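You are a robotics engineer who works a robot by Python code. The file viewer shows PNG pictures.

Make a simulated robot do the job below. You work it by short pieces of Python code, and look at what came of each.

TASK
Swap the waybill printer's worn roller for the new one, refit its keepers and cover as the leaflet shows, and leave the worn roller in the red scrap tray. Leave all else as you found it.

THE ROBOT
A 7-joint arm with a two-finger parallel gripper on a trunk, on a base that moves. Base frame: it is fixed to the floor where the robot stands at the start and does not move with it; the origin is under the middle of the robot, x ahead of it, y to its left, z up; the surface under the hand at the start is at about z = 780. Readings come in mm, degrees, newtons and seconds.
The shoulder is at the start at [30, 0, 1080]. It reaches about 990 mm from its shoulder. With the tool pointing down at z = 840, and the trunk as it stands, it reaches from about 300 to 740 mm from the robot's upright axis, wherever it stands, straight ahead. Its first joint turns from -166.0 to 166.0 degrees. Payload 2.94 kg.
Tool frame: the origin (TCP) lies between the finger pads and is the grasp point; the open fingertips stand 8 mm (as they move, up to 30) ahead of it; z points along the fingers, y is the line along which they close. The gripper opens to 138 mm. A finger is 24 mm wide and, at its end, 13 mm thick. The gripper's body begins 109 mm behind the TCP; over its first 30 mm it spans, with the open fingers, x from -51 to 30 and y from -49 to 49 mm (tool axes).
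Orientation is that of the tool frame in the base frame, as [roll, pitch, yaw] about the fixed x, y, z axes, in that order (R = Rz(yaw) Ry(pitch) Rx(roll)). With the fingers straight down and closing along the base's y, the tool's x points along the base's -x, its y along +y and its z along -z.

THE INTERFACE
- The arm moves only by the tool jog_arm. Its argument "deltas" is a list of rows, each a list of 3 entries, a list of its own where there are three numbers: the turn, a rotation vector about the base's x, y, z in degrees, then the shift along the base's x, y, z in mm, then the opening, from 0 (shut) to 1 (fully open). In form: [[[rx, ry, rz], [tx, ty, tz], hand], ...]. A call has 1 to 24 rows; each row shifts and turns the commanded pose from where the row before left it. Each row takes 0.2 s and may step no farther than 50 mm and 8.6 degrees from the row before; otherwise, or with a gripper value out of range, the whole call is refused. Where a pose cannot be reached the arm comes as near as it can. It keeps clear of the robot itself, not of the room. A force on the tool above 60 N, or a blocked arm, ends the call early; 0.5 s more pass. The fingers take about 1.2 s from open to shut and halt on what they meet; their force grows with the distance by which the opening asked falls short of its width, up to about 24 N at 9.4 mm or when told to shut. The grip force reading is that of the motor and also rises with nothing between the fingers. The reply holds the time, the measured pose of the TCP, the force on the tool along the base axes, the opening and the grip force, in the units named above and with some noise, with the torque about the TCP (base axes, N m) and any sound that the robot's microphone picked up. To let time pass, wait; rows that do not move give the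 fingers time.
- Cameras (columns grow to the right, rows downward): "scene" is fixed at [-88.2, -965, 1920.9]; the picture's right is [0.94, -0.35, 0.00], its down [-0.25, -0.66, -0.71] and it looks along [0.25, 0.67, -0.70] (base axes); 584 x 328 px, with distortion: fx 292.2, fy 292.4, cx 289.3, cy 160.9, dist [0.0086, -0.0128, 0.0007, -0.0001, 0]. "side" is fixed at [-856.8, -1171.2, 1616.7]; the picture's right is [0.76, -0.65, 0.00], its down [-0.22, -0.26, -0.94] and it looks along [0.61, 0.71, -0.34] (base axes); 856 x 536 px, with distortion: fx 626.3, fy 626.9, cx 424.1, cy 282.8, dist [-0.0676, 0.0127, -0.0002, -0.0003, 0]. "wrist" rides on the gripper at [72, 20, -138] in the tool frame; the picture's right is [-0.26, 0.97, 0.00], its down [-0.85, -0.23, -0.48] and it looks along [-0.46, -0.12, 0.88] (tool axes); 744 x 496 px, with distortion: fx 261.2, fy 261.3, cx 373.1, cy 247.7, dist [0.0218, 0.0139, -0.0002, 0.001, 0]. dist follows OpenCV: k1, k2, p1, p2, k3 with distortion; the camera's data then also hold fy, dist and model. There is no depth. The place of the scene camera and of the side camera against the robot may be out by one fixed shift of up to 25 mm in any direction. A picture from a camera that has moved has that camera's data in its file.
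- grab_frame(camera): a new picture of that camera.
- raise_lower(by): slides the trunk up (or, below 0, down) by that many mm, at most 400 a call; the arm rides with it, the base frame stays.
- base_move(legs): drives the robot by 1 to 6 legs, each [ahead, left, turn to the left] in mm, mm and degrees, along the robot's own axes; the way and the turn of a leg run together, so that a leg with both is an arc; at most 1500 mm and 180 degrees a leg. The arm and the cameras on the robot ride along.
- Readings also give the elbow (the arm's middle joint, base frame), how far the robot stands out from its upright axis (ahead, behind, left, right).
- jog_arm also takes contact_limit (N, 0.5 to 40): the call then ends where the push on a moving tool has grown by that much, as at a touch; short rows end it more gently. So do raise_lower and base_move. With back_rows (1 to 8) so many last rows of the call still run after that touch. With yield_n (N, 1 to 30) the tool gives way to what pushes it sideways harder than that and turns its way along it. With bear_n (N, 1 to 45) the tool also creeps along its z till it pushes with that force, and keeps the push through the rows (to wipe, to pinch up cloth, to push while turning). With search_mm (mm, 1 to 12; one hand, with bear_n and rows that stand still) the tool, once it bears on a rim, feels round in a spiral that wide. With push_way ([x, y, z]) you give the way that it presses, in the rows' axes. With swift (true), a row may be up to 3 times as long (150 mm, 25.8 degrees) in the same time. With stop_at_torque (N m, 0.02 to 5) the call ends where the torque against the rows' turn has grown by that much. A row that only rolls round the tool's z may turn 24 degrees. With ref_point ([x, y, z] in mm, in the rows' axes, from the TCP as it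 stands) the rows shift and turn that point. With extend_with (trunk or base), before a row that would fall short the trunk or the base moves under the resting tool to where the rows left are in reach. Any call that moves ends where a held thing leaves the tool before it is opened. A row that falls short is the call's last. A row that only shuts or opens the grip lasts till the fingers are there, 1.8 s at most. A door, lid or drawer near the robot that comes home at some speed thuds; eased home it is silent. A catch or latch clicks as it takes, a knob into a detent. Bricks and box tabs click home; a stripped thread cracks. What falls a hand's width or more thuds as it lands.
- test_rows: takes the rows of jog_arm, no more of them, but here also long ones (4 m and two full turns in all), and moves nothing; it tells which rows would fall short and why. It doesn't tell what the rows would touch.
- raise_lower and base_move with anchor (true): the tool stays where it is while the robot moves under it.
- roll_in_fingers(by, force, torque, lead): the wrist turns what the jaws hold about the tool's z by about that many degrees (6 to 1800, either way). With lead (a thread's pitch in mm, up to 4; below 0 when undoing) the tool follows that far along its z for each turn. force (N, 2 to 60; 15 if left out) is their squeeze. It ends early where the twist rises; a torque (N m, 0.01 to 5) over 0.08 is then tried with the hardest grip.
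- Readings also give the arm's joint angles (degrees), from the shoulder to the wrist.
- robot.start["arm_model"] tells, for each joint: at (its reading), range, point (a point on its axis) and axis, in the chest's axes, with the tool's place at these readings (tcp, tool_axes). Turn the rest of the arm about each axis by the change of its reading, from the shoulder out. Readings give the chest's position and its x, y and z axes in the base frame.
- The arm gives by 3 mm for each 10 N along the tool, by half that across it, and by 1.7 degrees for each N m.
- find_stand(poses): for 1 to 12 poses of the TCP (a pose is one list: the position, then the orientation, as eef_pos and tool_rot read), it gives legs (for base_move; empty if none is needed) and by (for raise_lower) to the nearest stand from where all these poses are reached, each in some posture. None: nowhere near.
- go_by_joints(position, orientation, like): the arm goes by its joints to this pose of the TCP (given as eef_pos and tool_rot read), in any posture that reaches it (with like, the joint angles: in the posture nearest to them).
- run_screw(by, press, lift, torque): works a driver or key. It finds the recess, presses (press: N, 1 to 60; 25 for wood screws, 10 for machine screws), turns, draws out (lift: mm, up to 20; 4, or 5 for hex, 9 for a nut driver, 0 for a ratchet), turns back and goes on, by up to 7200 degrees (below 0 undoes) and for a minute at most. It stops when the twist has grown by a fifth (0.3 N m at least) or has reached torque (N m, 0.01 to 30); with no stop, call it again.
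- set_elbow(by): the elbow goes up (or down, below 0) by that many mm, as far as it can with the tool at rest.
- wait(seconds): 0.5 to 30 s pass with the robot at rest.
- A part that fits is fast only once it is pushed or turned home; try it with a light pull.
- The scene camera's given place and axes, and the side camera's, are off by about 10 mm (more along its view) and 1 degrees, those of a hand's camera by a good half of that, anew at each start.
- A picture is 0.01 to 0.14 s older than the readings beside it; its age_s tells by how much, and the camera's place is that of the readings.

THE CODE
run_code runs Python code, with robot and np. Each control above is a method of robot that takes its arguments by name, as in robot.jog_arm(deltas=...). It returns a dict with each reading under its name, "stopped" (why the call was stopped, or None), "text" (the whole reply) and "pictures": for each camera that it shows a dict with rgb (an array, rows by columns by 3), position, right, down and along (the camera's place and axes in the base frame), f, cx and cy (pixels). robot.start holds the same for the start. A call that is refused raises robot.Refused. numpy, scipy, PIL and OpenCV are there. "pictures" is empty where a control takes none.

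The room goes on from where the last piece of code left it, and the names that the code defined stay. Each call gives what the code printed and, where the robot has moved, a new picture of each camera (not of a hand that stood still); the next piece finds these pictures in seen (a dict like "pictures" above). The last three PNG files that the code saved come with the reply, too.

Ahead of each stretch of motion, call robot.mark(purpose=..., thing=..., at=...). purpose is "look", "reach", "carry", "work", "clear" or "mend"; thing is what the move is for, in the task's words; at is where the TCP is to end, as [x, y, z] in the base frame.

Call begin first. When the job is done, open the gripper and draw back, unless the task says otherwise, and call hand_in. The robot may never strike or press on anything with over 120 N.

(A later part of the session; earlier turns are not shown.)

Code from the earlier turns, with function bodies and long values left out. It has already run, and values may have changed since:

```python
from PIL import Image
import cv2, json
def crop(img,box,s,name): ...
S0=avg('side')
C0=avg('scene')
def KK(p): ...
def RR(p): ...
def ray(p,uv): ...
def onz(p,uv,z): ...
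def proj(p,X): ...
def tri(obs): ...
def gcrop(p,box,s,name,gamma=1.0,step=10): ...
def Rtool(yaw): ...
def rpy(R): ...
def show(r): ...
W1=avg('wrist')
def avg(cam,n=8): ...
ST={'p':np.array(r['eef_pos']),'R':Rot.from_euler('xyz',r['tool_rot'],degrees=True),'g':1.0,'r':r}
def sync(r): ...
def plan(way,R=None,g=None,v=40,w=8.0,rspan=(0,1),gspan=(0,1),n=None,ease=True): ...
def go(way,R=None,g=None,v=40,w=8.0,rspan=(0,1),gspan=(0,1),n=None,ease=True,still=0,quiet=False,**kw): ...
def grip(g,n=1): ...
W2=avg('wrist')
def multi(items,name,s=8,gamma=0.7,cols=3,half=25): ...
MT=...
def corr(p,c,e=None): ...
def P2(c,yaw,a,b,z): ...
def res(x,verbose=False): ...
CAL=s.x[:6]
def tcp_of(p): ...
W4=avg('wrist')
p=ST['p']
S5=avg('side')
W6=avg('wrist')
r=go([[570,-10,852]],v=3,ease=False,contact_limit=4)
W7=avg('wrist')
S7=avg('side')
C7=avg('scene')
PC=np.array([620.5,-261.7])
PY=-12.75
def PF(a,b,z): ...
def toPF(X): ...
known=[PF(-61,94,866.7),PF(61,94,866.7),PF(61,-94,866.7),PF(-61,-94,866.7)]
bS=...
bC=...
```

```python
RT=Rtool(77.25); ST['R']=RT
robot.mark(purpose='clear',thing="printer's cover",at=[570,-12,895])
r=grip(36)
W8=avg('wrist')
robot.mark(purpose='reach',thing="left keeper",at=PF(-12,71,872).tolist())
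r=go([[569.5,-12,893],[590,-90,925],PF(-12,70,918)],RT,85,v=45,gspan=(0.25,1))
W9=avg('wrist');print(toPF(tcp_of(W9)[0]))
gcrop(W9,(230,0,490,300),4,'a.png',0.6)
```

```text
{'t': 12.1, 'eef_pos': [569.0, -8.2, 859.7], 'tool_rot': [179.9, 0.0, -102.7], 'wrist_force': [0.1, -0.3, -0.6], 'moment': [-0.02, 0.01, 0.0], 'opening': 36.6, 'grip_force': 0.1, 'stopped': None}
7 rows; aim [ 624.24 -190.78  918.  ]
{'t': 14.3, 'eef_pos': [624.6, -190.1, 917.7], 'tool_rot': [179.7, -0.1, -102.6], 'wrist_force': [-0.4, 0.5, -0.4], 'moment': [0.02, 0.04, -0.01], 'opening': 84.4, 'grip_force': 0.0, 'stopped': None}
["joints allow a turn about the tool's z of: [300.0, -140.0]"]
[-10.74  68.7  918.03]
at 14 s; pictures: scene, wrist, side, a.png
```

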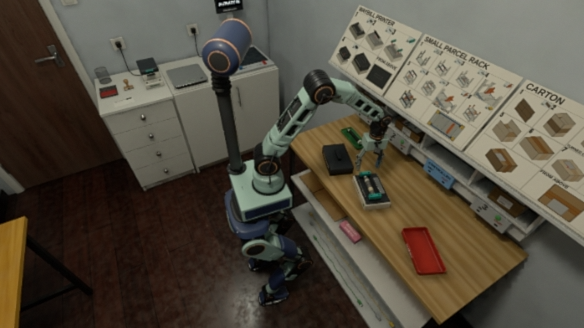

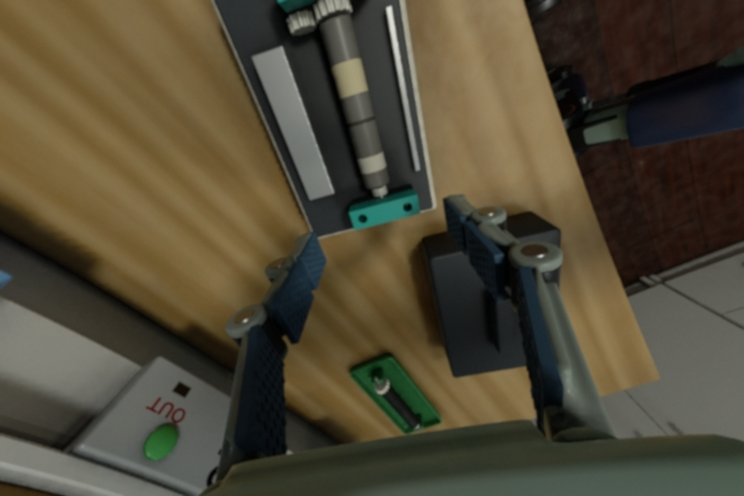

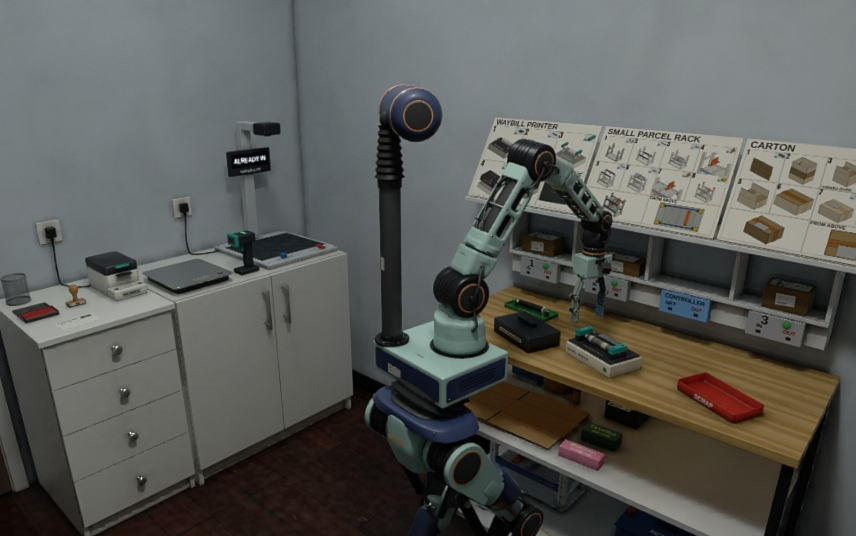

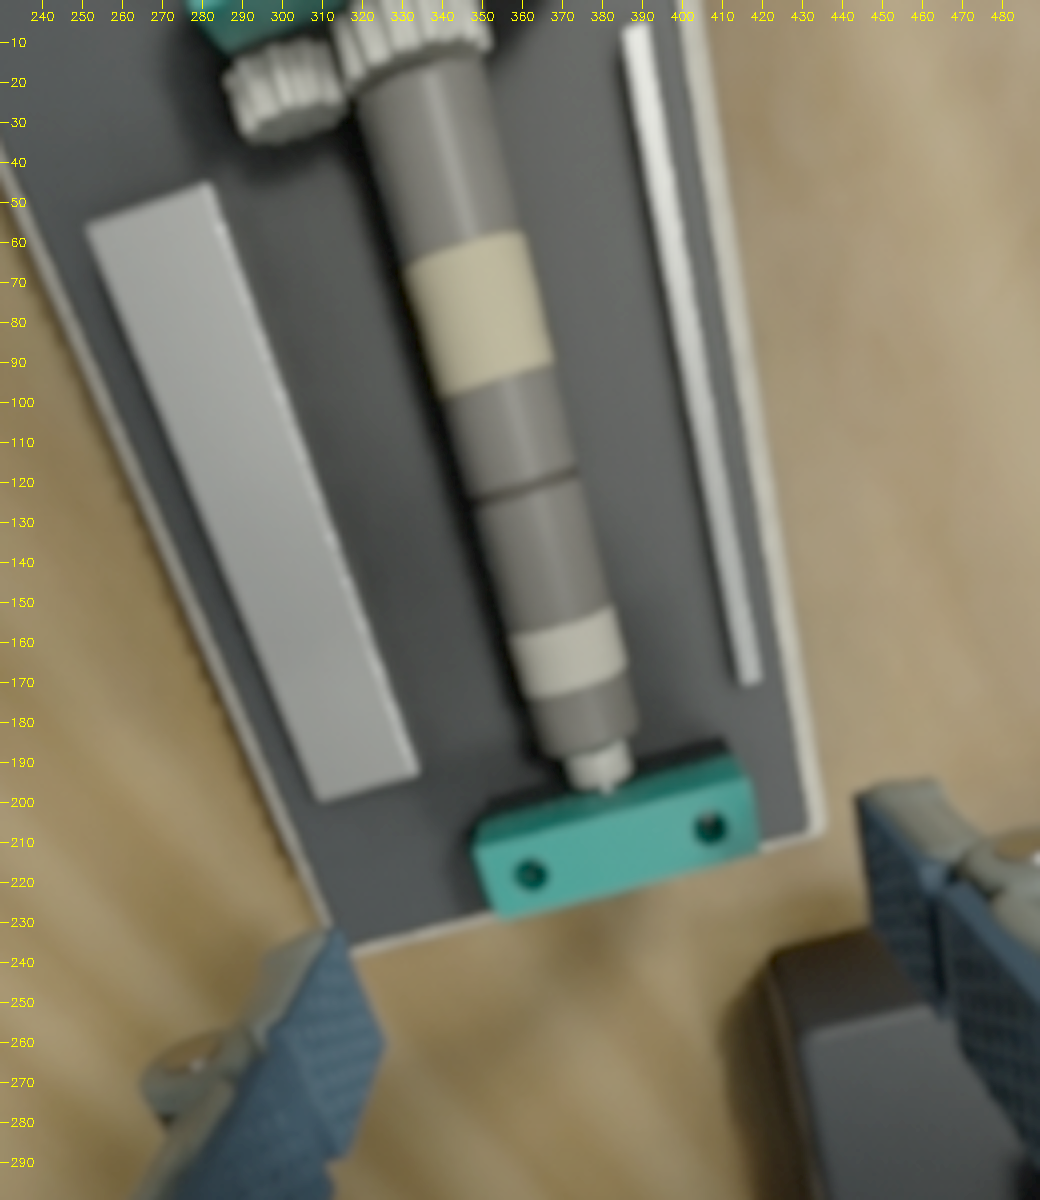

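```python
def cw(p): return corr(p,CAL)
V=cw(W9)
def rect(p,a0,a1,b0,b1,z,s=6,gamma=0.6,fr=None,step=10):
    """top view at height z, in the printer frame: right = -b ... (a up, b left)"""
    fr=fr or PF
    A=np.arange(a1,a0,-1/s); B=np.arange(b1,b0,-1/s); BB,AA=np.meshgrid(B,A)
    o=fr(0,0,z); ea=fr(1,0,z)-o; eb=fr(0,1,z)-o
    X=o+AA.reshape(-1,1)*ea+BB.reshape(-1,1)*eb
    Xc=(X-p['position'])@RR(p).T; x=Xc[:,0]/Xc[:,2]; y=Xc[:,1]/Xc[:,2]; k1,k2,p1,p2,k3=p['dist']; r2=x*x+y*y; f=1+k1*r2+k2*r2**2
    u=p['f']*(x*f+2*p1*x*y+p2*(r2+2*x*x))+p['cx']; v=p['fy']*(y*f+p1*(r2+2*y*y)+2*p2*x*y)+p['cy']
    im=cv2.remap(p['rgb'],u.reshape(AA.shape).astype(np.float32),v.reshape(AA.shape).astype(np.float32),cv2.INTER_CUBIC)
    im=(255*(im/255.)**gamma).astype(np.uint8)
    for b in range(int(np.ceil(b0/step))*step,int(b1),step):
        X=int((b1-b)*s); cv2.line(im,(X,0),(X,8),(255,255,0),1); cv2.putText(im,str(b),(X-10,20),0,0.4,(255,255,0),1)
    for a in range(int(np.ceil(a0/step))*step,int(a1),step):
        Y=int((a1-a)*s); cv2.line(im,(0,Y),(8,Y),(255,255,0),1); cv2.putText(im,str(a),(10,Y+4),0,0.4,(255,255,0),1)
    return im
def save(im,n): Image.fromarray(im).save(n)
save(rect(V,-75,75,-80,110,856),'a.png')
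gcrop(W9,(335,170,445,245),10,'b.png',0.6)
for uv in [(362,218),(406.7,206.3)]: print([toPF(onz(V,uv,z)) for z in (853,856,859)])
print(toPF(tri([(V,(362,218)),(S7,np.array((588.3,327.3))-bS)])[0]),toPF(tri([(V,(406.7,206.3)),(S7,np.array((579.3,329.5))-bS)])[0]))
print(toPF(onz(V,(435.5,207.5),819)))
M=cw(MT)
def ony(p,uv,y):
    o,d=ray(p,uv); return o+d*(y-o[1])/d[1]
def onx(p,uv,x):
    o,d=ray(p,uv); return o+d*(x-o[0])/d[0]
print(onx(M,(313,231),11.67),onx(M,(442.7,198),11.67),onx(M,(325.7,260.5),-11.67))
```

```text
[array([  4.19,  71.43, 853.  ]), array([  3.77,  70.31, 856.  ]), array([  3.34,  69.19, 859.  ])]
[array([-32.62,  71.42, 853.  ]), array([-32.49,  70.3 , 856.  ]), array([-32.36,  69.18, 859.  ])]
[  3.05  70.03 858.15] [-32.7   69.79 858.57]
[-59.6   92.45 819.  ]
[ 11.67 -43.45  26.03] [11.67 42.54 24.82] [-11.67 -43.    25.29]
at 14 s; pictures: a.png, b.png
```

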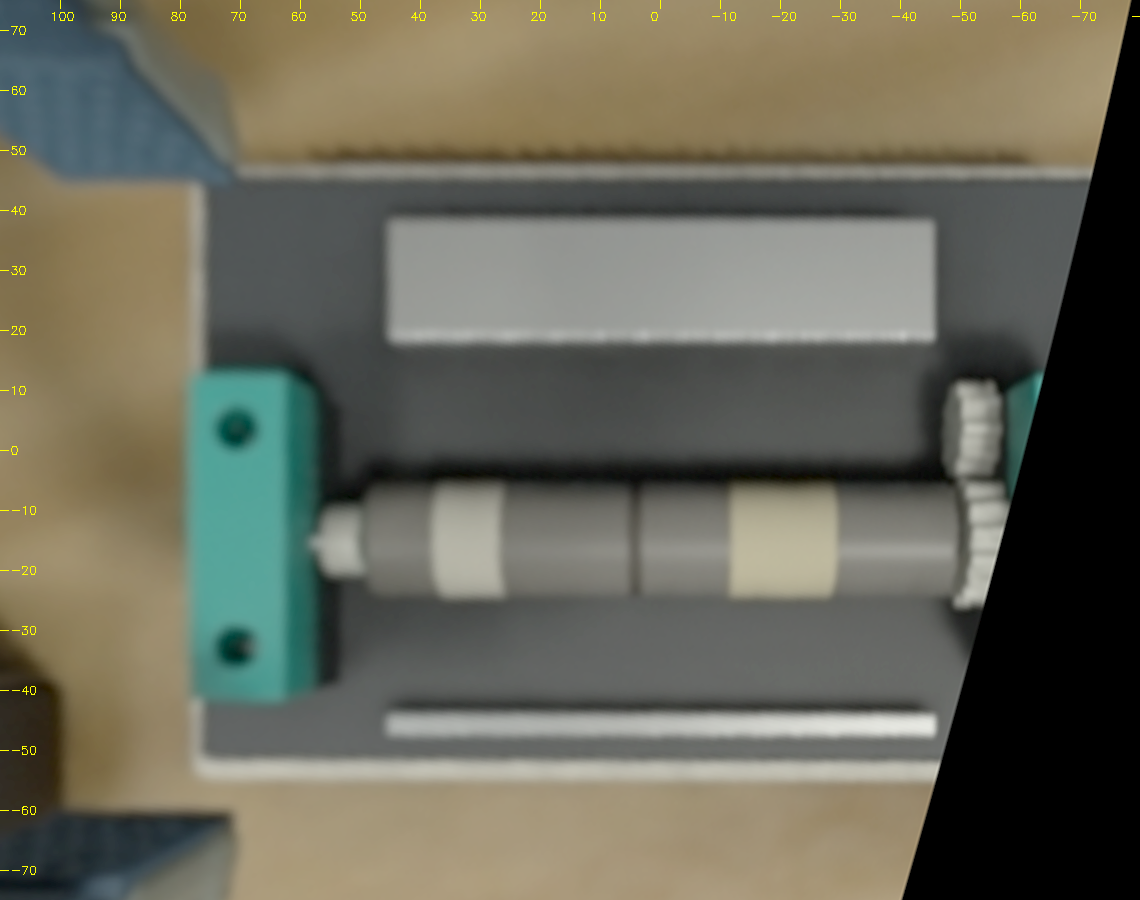

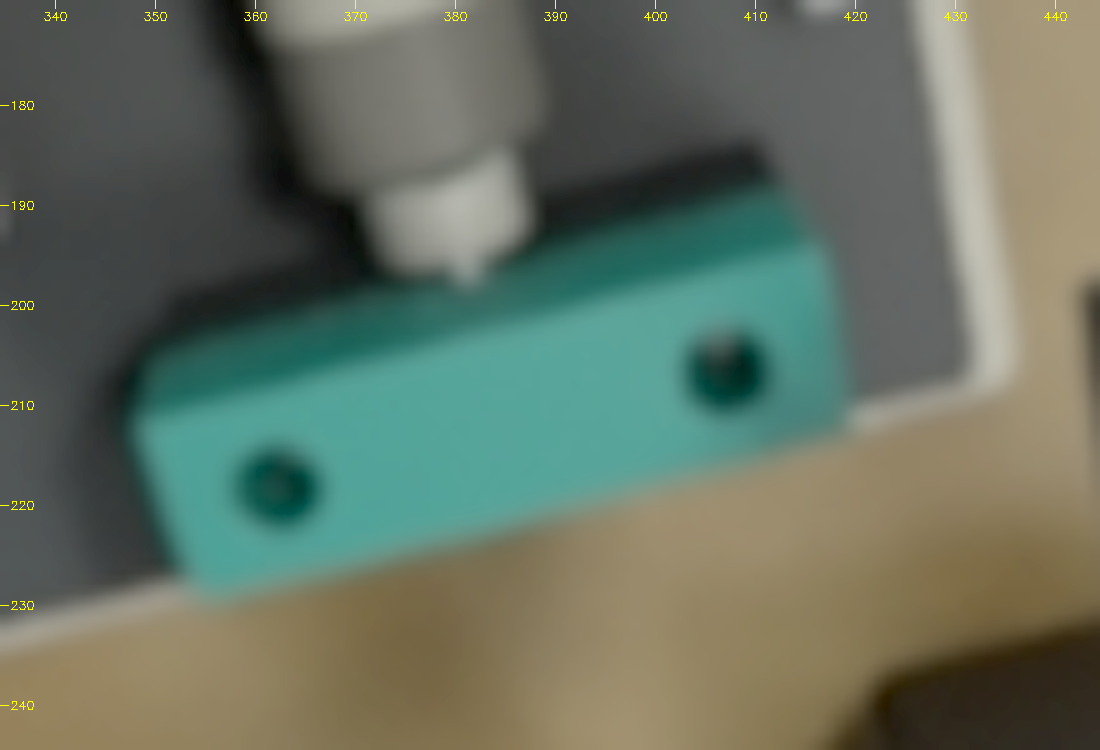

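```python
robot.mark(purpose='reach',thing="left keeper",at=PF(-14.4,70.3,873).tolist())
r=go([PF(-14.6,70.5,895),PF(-14.6,70.5,873)],RT,72,v=18)
W10=avg('wrist');print(toPF(tcp_of(W10)[0]),toPF(r['eef_pos']))
gcrop(W10,(300,160,470,290),7,'a.png',0.6)
save(rect(cw(W10),-75,75,-80,110,857),'b.png')
```

```text
4 rows; aim [ 621.82 -189.72  873.  ]
{'t': 16.2, 'eef_pos': [621.9, -189.8, 873.0], 'tool_rot': [179.7, -0.1, -102.6], 'wrist_force': [-0.5, -0.4, 0.6], 'moment': [0.02, -0.04, 0.0], 'opening': 71.6, 'grip_force': 0.1, 'stopped': None}
["joints allow a turn about the tool's z of: [300.0, -140.0]"]
[-14.59  71.57 873.67] [-14.5   70.44 873.  ]
at 16 s; pictures: scene, wrist, side, a.png, b.png
```

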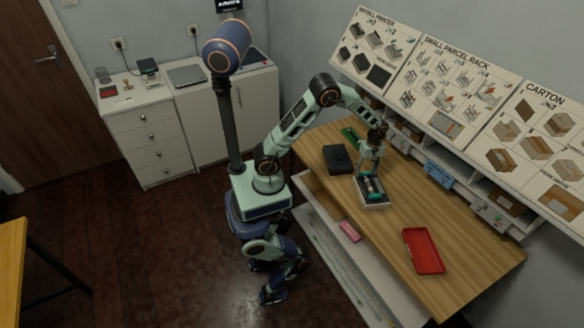

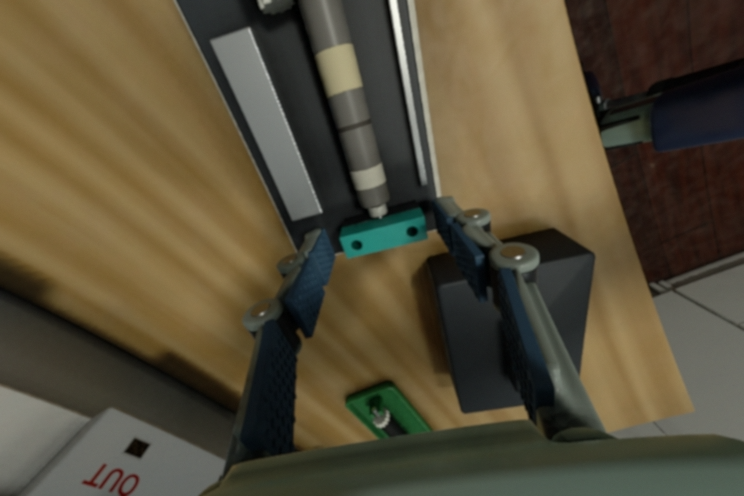

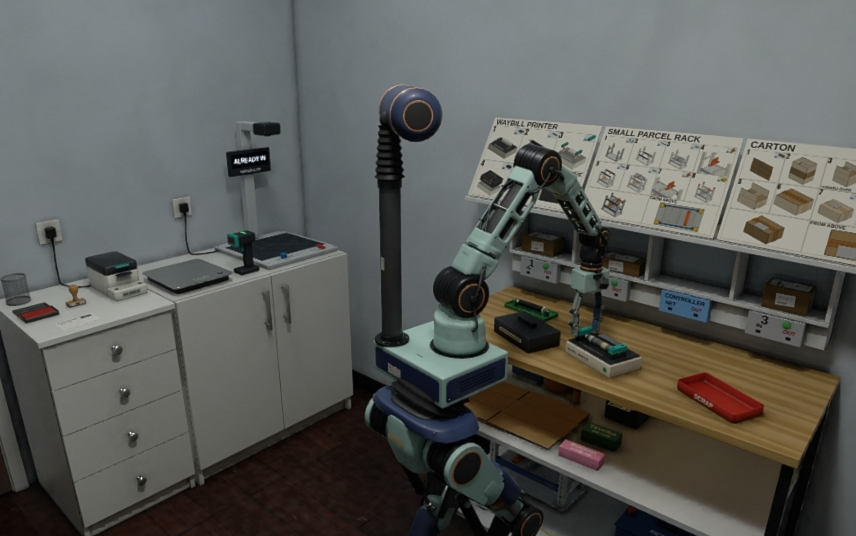

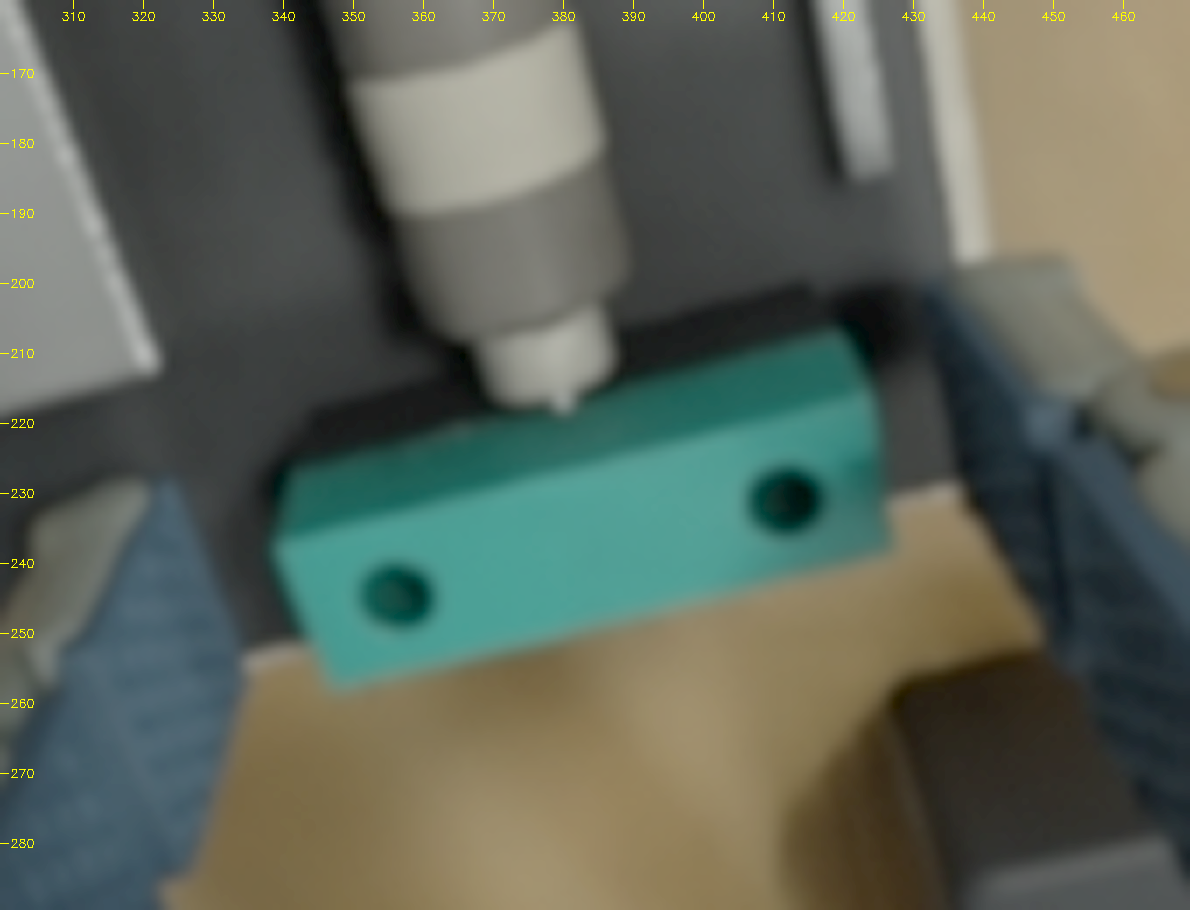

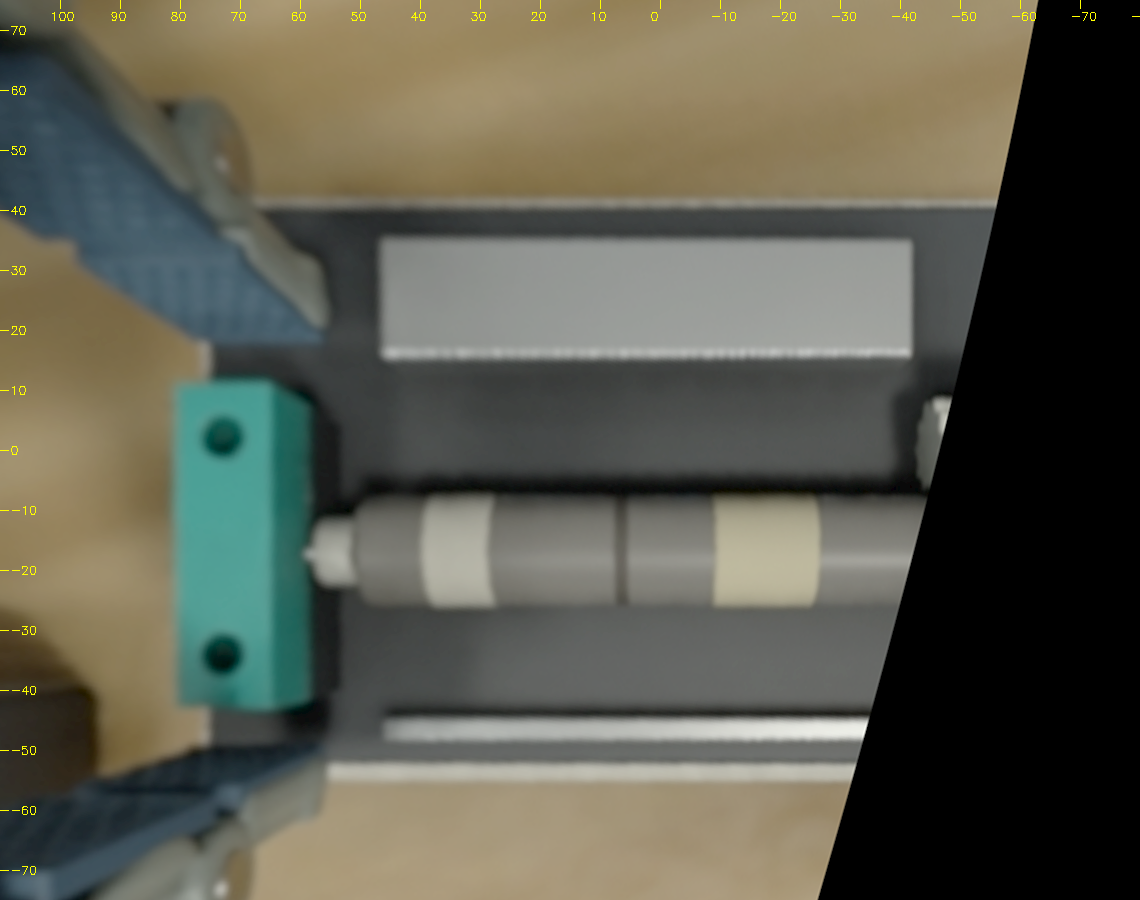

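```python
def blob(p,uv,R=8,dark=True,ch=1):
    img=p['rgb'][...,ch].astype(float); c=np.array(uv,float)
    yy,xx=np.mgrid[:img.shape[0],:img.shape[1]]
    for i in range(5):
        d=np.hypot(xx-c[0],yy-c[1]); ring=np.median(img[(d>R-1.2)&(d<=R)]); m=d<=R-1
        v=(ring-img[m])*(1 if dark else -1); w=np.clip(v/(np.percentile(v,85)*0.6)-0.3,0,1)
        c=np.array([(xx[m]*w).sum(),(yy[m]*w).sum()])/w.sum()
    return c
def holes_tool(p,u1,u2,z=None,R=8):
    a,b=blob(p,u1,R),blob(p,u2,R); M=cw(MT)
    if z is None:
        zs=np.linspace(0,90,901); z=zs[np.argmin([abs(np.linalg.norm(onz(M,a,k)-onz(M,b,k))-36) for k in zs])]
    A,B=onz(M,a,z),onz(M,b,z)
    print('px',a,b,'centre(tool)',(A+B)/2,'len',np.linalg.norm(A-B).round(2),'ang',np.degrees(np.arctan2((B-A)[0],(B-A)[1])).round(2))
    return (A+B)/2,np.degrees(np.arctan2((B-A)[0],(B-A)[1]))
holes_tool(W9,(362,218),(406.7,206.3),R=7); holes_tool(W10,(356.3,244.5),(412,231))
print(onx(M,(323.3,228),11.67),onx(M,(431.3,200.5),11.67),onx(M,(335.7,257),-11.67))
```

```text
px [362.37 218.24] [407.64 206.98] centre(tool) [-0.77  3.98 58.7 ] len 36.01 ang -0.64
px [356.47 244.67] [412.5 231.2] centre(tool) [-0.25  1.75 14.3 ] len 36.0 ang -0.41
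[ 11.67 -36.3   26.64] [11.67 35.62 25.62] [-11.67 -35.79  26.87]
at 16 s; pictures: none, as the robot has not moved
```

```python
r=go([PF(-16.3,70.5,873)],RT,62,n=1,quiet=True)
r=grip(0)
W11=avg('wrist'); KL_tool=holes_tool(W11,(354,245),(410,232)); KL_pose=(ST['p'].copy(),tcp_of(W11)[0],np.array(r['eef_pos']))
print([toPF(x) for x in KL_pose])
```

```text
{'t': 18.0, 'eef_pos': [618.3, -189.8, 873.2], 'tool_rot': [179.8, -0.1, -102.6], 'wrist_force': [0.9, 0.3, 0.0], 'moment': [-0.02, 0.0, -0.02], 'opening': 54.0, 'grip_force': 23.5, 'stopped': None}
px [354.59 246.46] [412.68 232.42] centre(tool) [1.73 1.46 8.5 ] len 35.99 ang -0.29
[array([-16.3,  70.5, 873. ]), array([-15.28,  69.51, 873.46]), array([-18.01,  69.64, 873.2 ])]
at 18 s; pictures: scene, wrist, side
```

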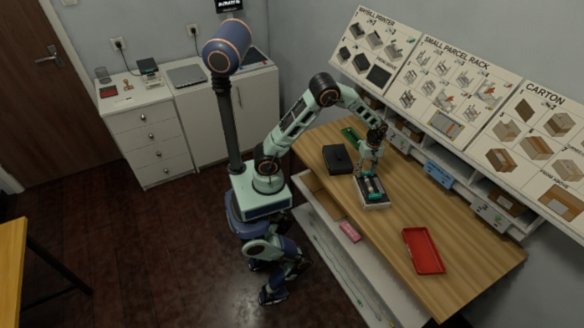

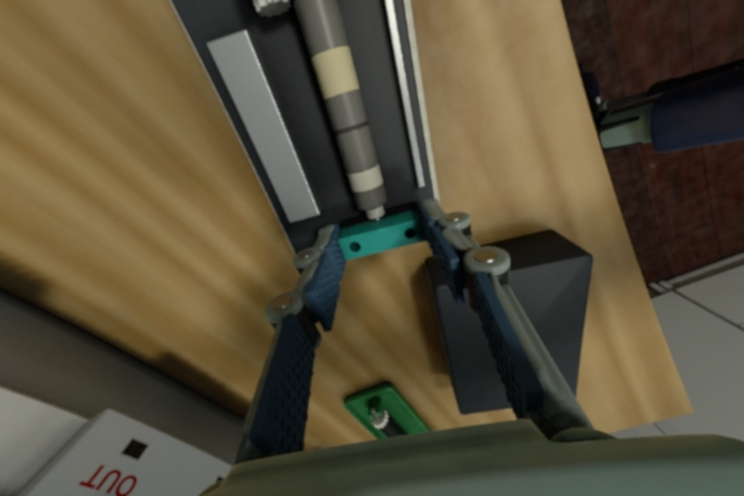

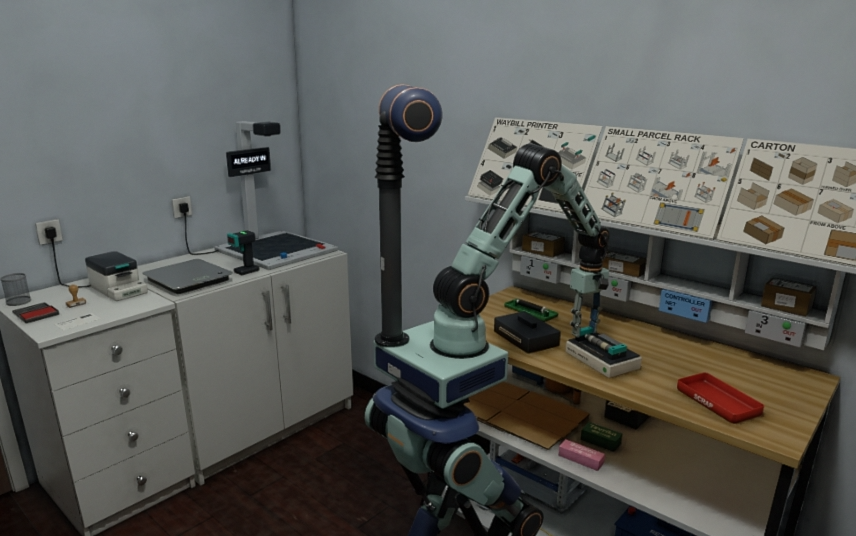

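```python
robot.mark(purpose='carry',thing="left keeper",at=PF(135,70,812).tolist())
r=go([ST['p']+[0,0,26]],v=5,contact_limit=20)
W12=avg('wrist'); S12=avg('side')
gcrop(W12,(300,160,470,290),7,'a.png',0.5)
gcrop(S12,(550,300,670,390),9,'b.png',0.6)
```

```text
7 rows; aim [ 620.16 -189.34  899.  ]
{'t': 19.9, 'eef_pos': [619.0, -189.2, 899.2], 'tool_rot': [179.8, -0.1, -102.6], 'wrist_force': [0.7, -0.6, -0.7], 'moment': [-0.04, -0.01, 0.02], 'opening': 54.0, 'grip_force': 23.6, 'stopped': None}
["joints allow a turn about the tool's z of: [300.0, -140.0]"]
at 20 s; pictures: scene, wrist, side, a.png, b.png
```

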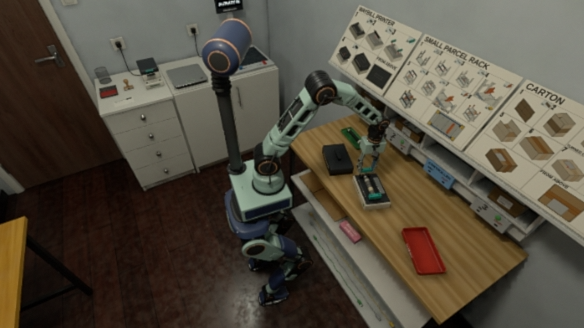

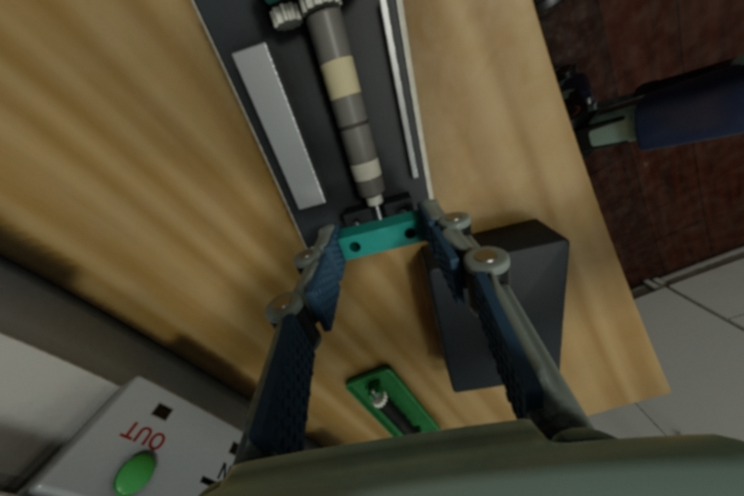

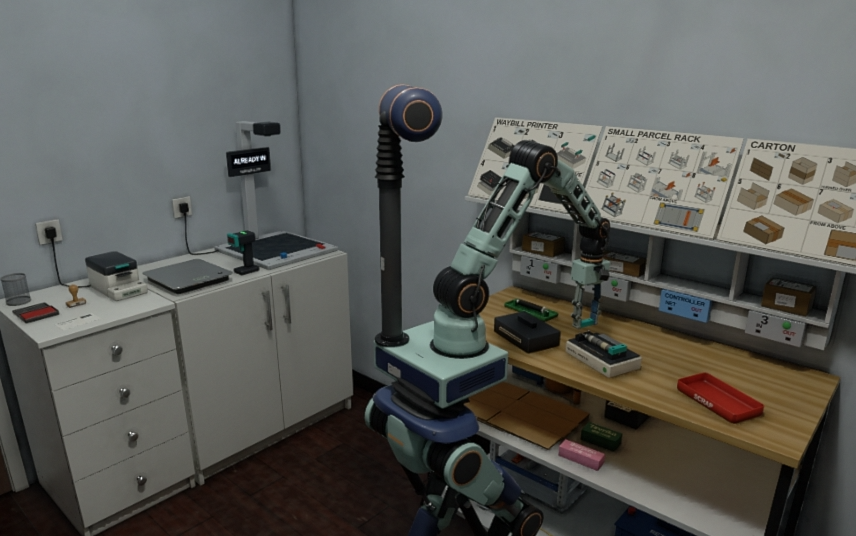

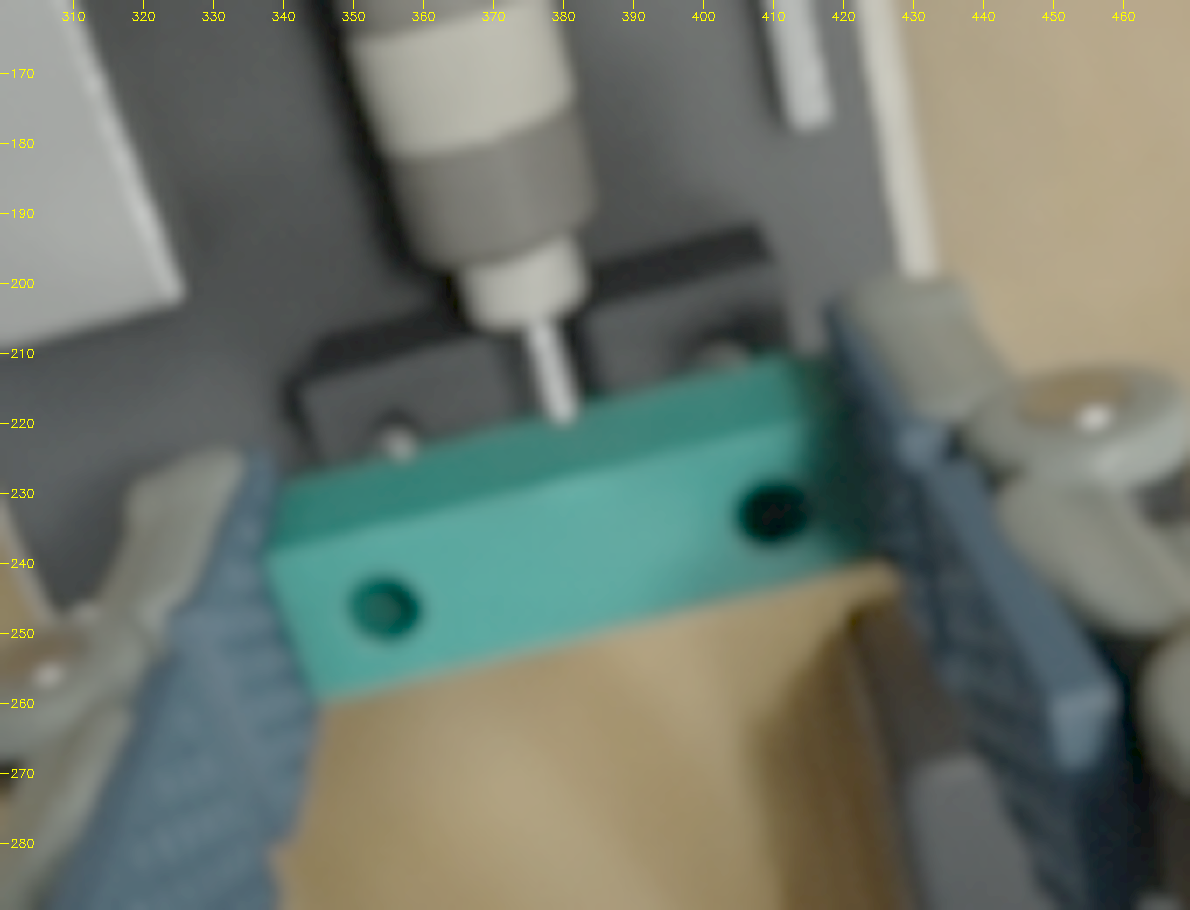

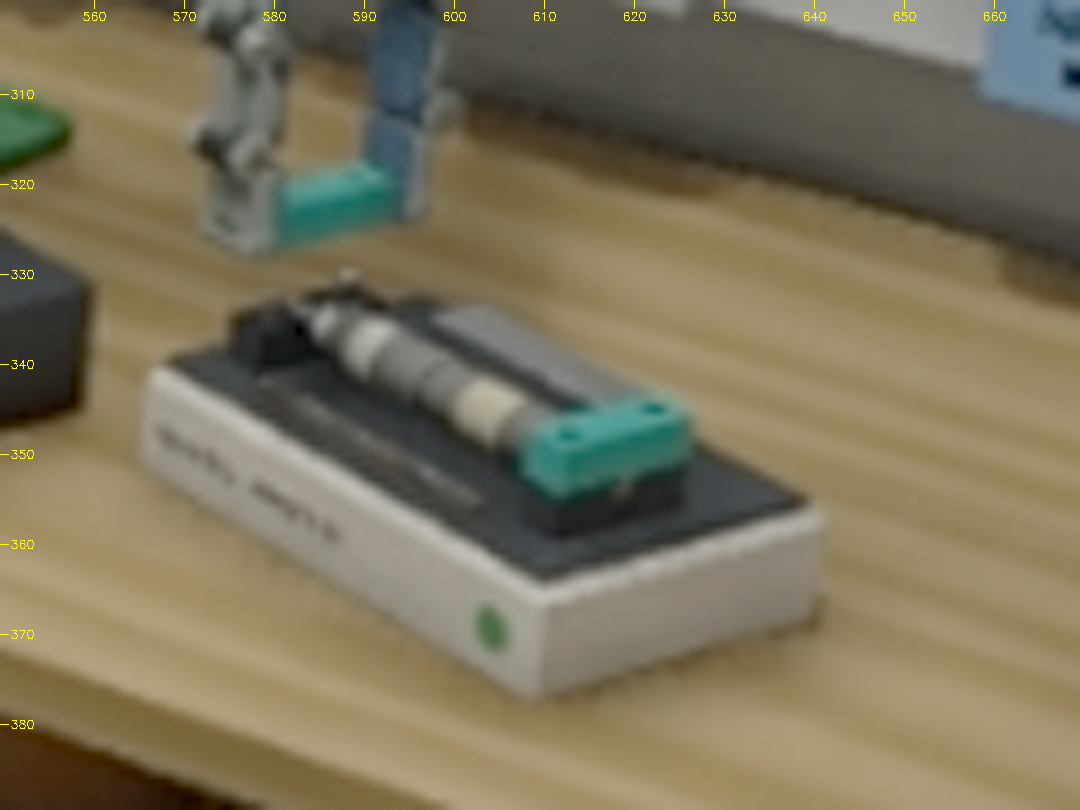

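```python
print('ctrl corner',*tri([(cw(W2),(133,301)),(S0,np.array((658.5,310.5))-bS)]))
print('ctrl corner top',*tri([(cw(W2),(48,367)),(S0,np.array((661,289.5))-bS)]))
print('leaflet low',*tri([(S0,np.array((575,214))-bS),(C0,np.array((383,97))-bC)]))
print(PF(130,70,808),PF(130,-70,808))
```

```text
ctrl corner [ 898.28 -276.97  868.9 ] [array([ 0.6, -0.1]), array([ 0.1, -0.1])]
ctrl corner top [ 899.86 -275.59  941.01] [array([ 4.9, -2.5]), array([ 0.4, -0.6])]
leaflet low [ 760.4   -23.42 1157.2 ] [array([-0.6, -0.4]), array([0.3, 0.3])]
[ 762.74 -222.12  808.  ] [ 731.85 -358.66  808.  ]
at 20 s; pictures: none, as the robot has not moved
```

```python
for k,a,b in [('TL',(494.7,117.3),(359,4.3)),('TR',(602,125.8),(421.5,32)),('BR',(572.5,212.5),(382.5,96)),('BL',(467,195),(328,61)),('above rect BR',(570.3,204.7),(381.8,88.5)),('above rect BL',(538.3,199.3),(365.7,77.5))]:
    print(k,*tri([(S0,np.array(a)-bS),(C0,np.array(b)-bC)]), tri([(S0,np.array(a)),(C0,np.array(b))])[0])
gcrop(S0,(440,100,856,420),3,'a.png',0.7,20)
gcrop(C0,(300,0,584,260),4,'b.png',0.7,20)
```

```text
TL [ 839.6   413.01 1424.27] [array([-1.2, -1.3]), array([0.6, 1.1])] [ 808.99  394.18 1436.05]
TR [ 904.46    6.83 1422.95] [array([-2. , -1.6]), array([1.1, 1.5])] [ 881.46    0.34 1431.73]
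BR [ 761.18  -15.04 1159.22] [array([-0., -0.]), array([-0.,  0.])] [ 743.28  -16.84 1169.34]
BL [ 670.34  372.51 1168.04] [array([-0.7, -0.7]), array([0.4, 0.5])] [ 645.61  359.56 1182.8 ]
above rect BR [ 768.      5.26 1182.59] [array([-1.2, -0.8]), array([0.6, 0.8])] [ 748.53    1.85 1193.33]
above rect BL [ 751.68  121.55 1182.76] [array([-0.9, -0.7]), array([0.5, 0.6])] [ 730.09  115.34 1194.81]
at 20 s; pictures: a.png, b.png
```

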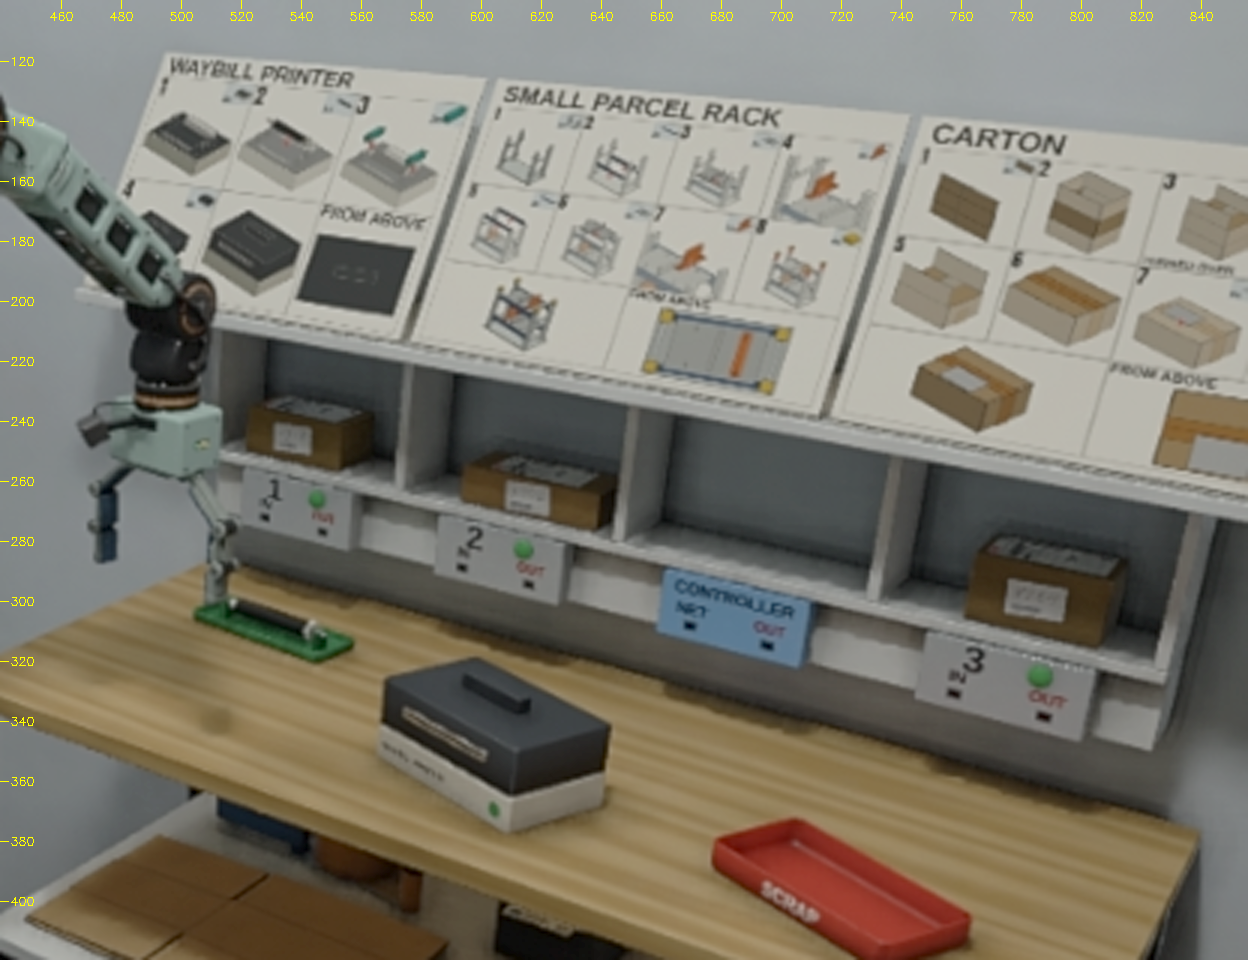

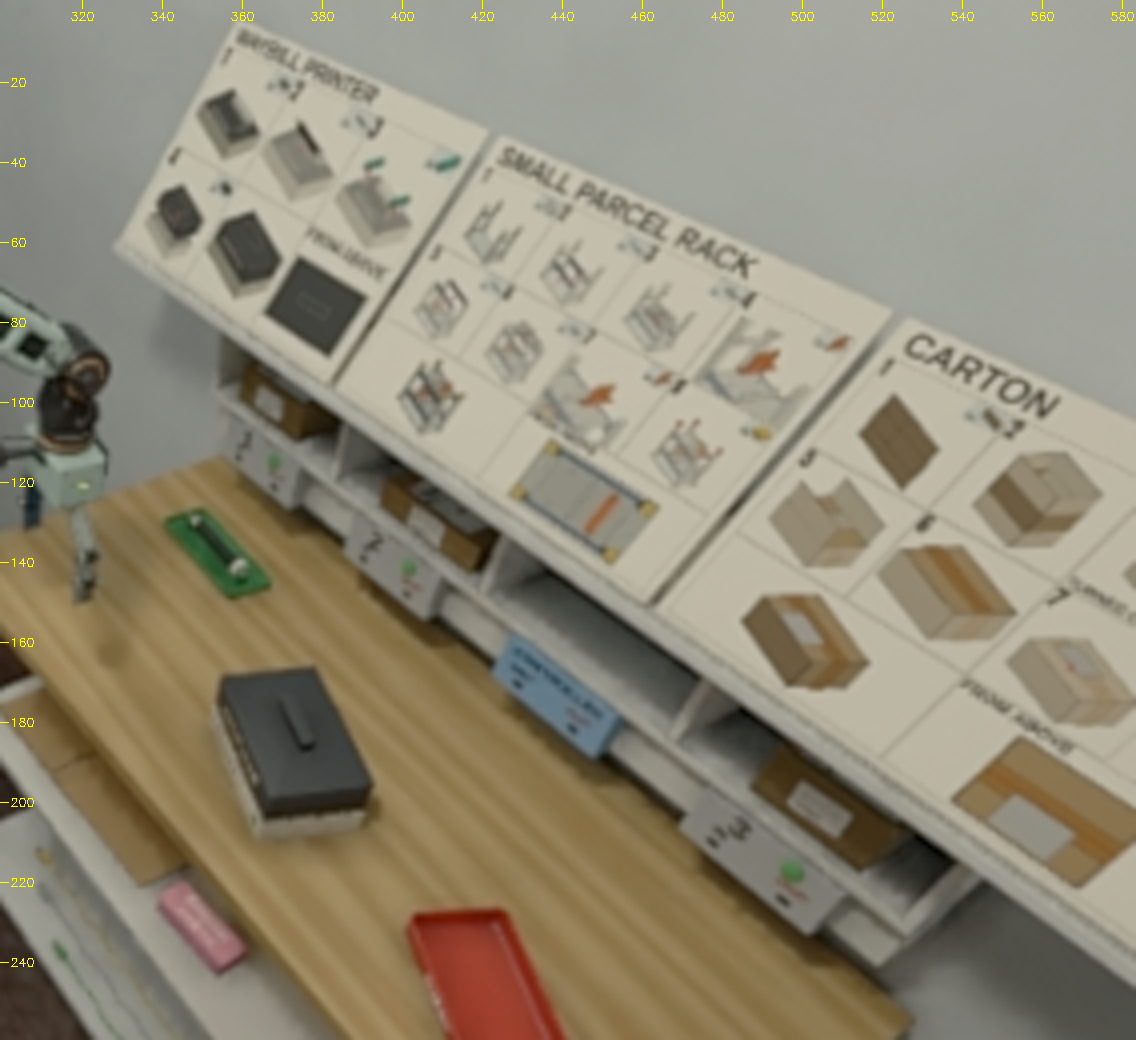

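```python
V=cw(W1)
for uv in [(143,306),(164,352),(22,362)]: print('red rim',toPF(onz(V,uv,808)),onz(V,uv,808))
robot.mark(purpose='carry',thing="left keeper",at=PF(-15,-172,808).tolist())
r=go([PF(-16,45,907),PF(-15,-90,905),PF(-15,-165,862),PF(-15,-172,817)],v=48)
W13=avg('wrist')
r=go([PF(-15,-172,803)],v=2.5,ease=False,contact_limit=3)
W14=avg('wrist'); print(toPF(tcp_of(W14)[0]),toPF(r['eef_pos']))
```

```text
red rim [  59.81 -222.22  808.  ] [ 629.79 -491.64  808.  ]
red rim [ 151.36 -231.43  808.  ] [ 717.05 -520.82  808.  ]
red rim [ 151.25 -429.77  808.  ] [ 673.17 -714.25  808.  ]
8 rows; aim [ 567.91 -426.15  817.  ]
{'t': 22.0, 'eef_pos': [568.8, -426.3, 818.7], 'tool_rot': [179.8, -0.1, -102.6], 'wrist_force': [0.0, 0.4, 0.2], 'moment': [0.02, 0.02, 0.0], 'opening': 54.0, 'grip_force': 23.4, 'stopped': None}
["joints allow a turn about the tool's z of: [330.0, -110.0]"]
6 rows; aim [ 567.91 -426.15  803.  ]
{'t': 23.6, 'eef_pos': [567.2, -426.4, 809.5], 'tool_rot': [179.8, -0.1, -102.6], 'wrist_force': [0.5, -0.4, 0.8], 'moment': [-0.03, -0.05, 0.03], 'opening': 54.0, 'grip_force': 23.7, 'stopped': "stopped in row 5: the force on the tool changed by as much as was asked; the commanded pose now lies on the row's line, as far along as the tool got"}
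["joints allow a turn about the tool's z of: [330.0, -110.0]", "stopped in row 5: the force on the tool changed by as much as was asked; the commanded pose now lies on the row's line, as far along as the tool got"]
[ -13.95 -172.58  808.75] [ -15.64 -172.4   809.5 ]
at 24 s; pictures: scene, wrist, side
```

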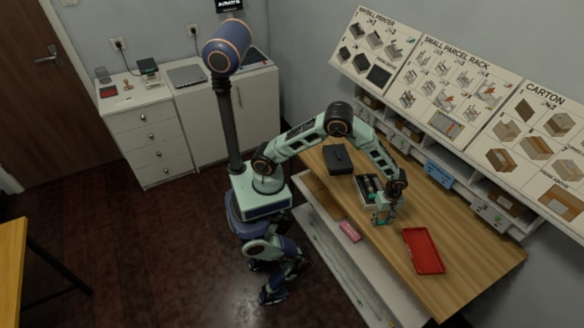

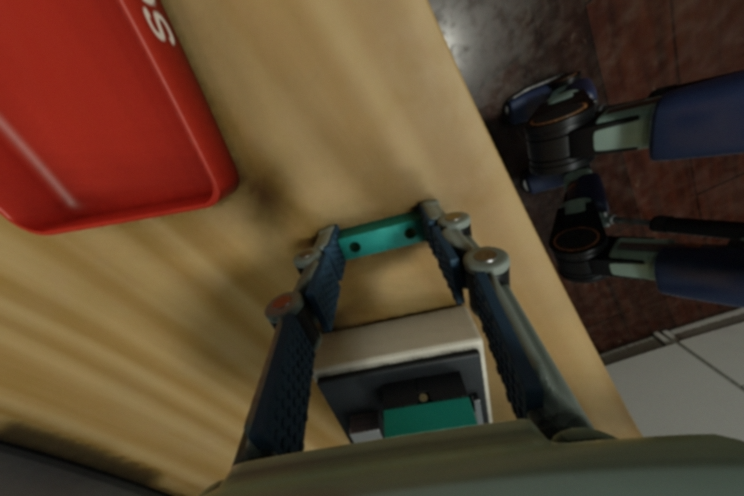

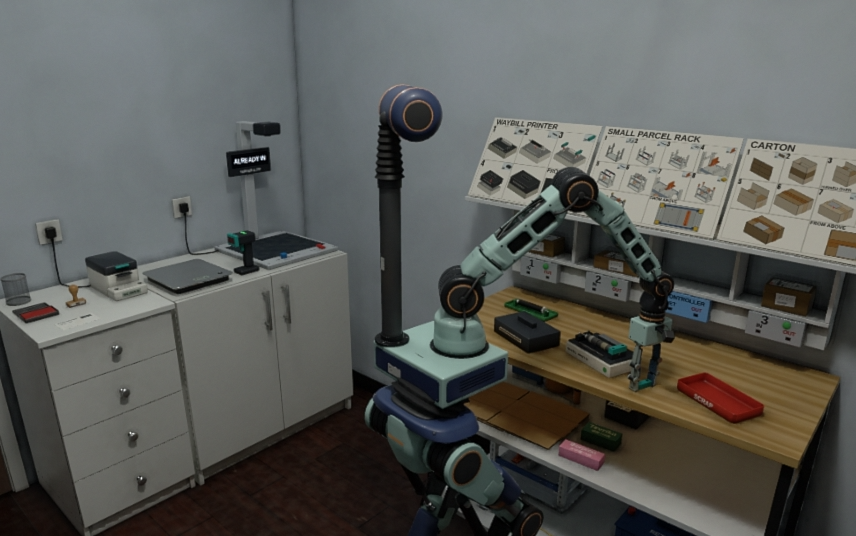

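```python
ST['p']=PF(-15,-172,809.2); ST['R']=RT; KL_down=ST['p'].copy()
robot.mark(purpose='clear',thing="left keeper",at=PF(-15,-170,850).tolist())
r=grip(72)
W15=avg('wrist')
robot.mark(purpose='reach',thing="right keeper",at=PF(-16,-70,873.5).tolist())
r=go([PF(-15,-170,850),PF(-15.5,-135,898),PF(-16,-70,900)],RT,v=42)
W16=avg('wrist'); print(toPF(tcp_of(W16)[0]),toPF(r['eef_pos']))
gcrop(W16,(300,150,470,290),7,'a.png',0.5)
gcrop(W14,(300,320,500,450),6,'b.png',0.5)
```

```text
{'t': 24.1, 'eef_pos': [567.2, -426.3, 809.4], 'tool_rot': [179.8, -0.1, -102.6], 'wrist_force': [0.1, 0.2, -0.4], 'moment': [-0.01, 0.04, 0.0], 'opening': 72.3, 'grip_force': 0.1, 'stopped': None}
5 rows; aim [ 589.45 -326.44  900.  ]
{'t': 25.6, 'eef_pos': [589.1, -326.0, 900.8], 'tool_rot': [180.0, -0.3, -102.6], 'wrist_force': [0.6, -0.9, -0.1], 'moment': [0.0, -0.01, -0.01], 'opening': 72.3, 'grip_force': 0.0, 'stopped': None}
["joints allow a turn about the tool's z of: [320.0, -120.0]"]
[-15.89 -70.25 901.01] [-16.43 -69.64 900.8 ]
at 26 s; pictures: scene, wrist, side, a.png, b.png
```

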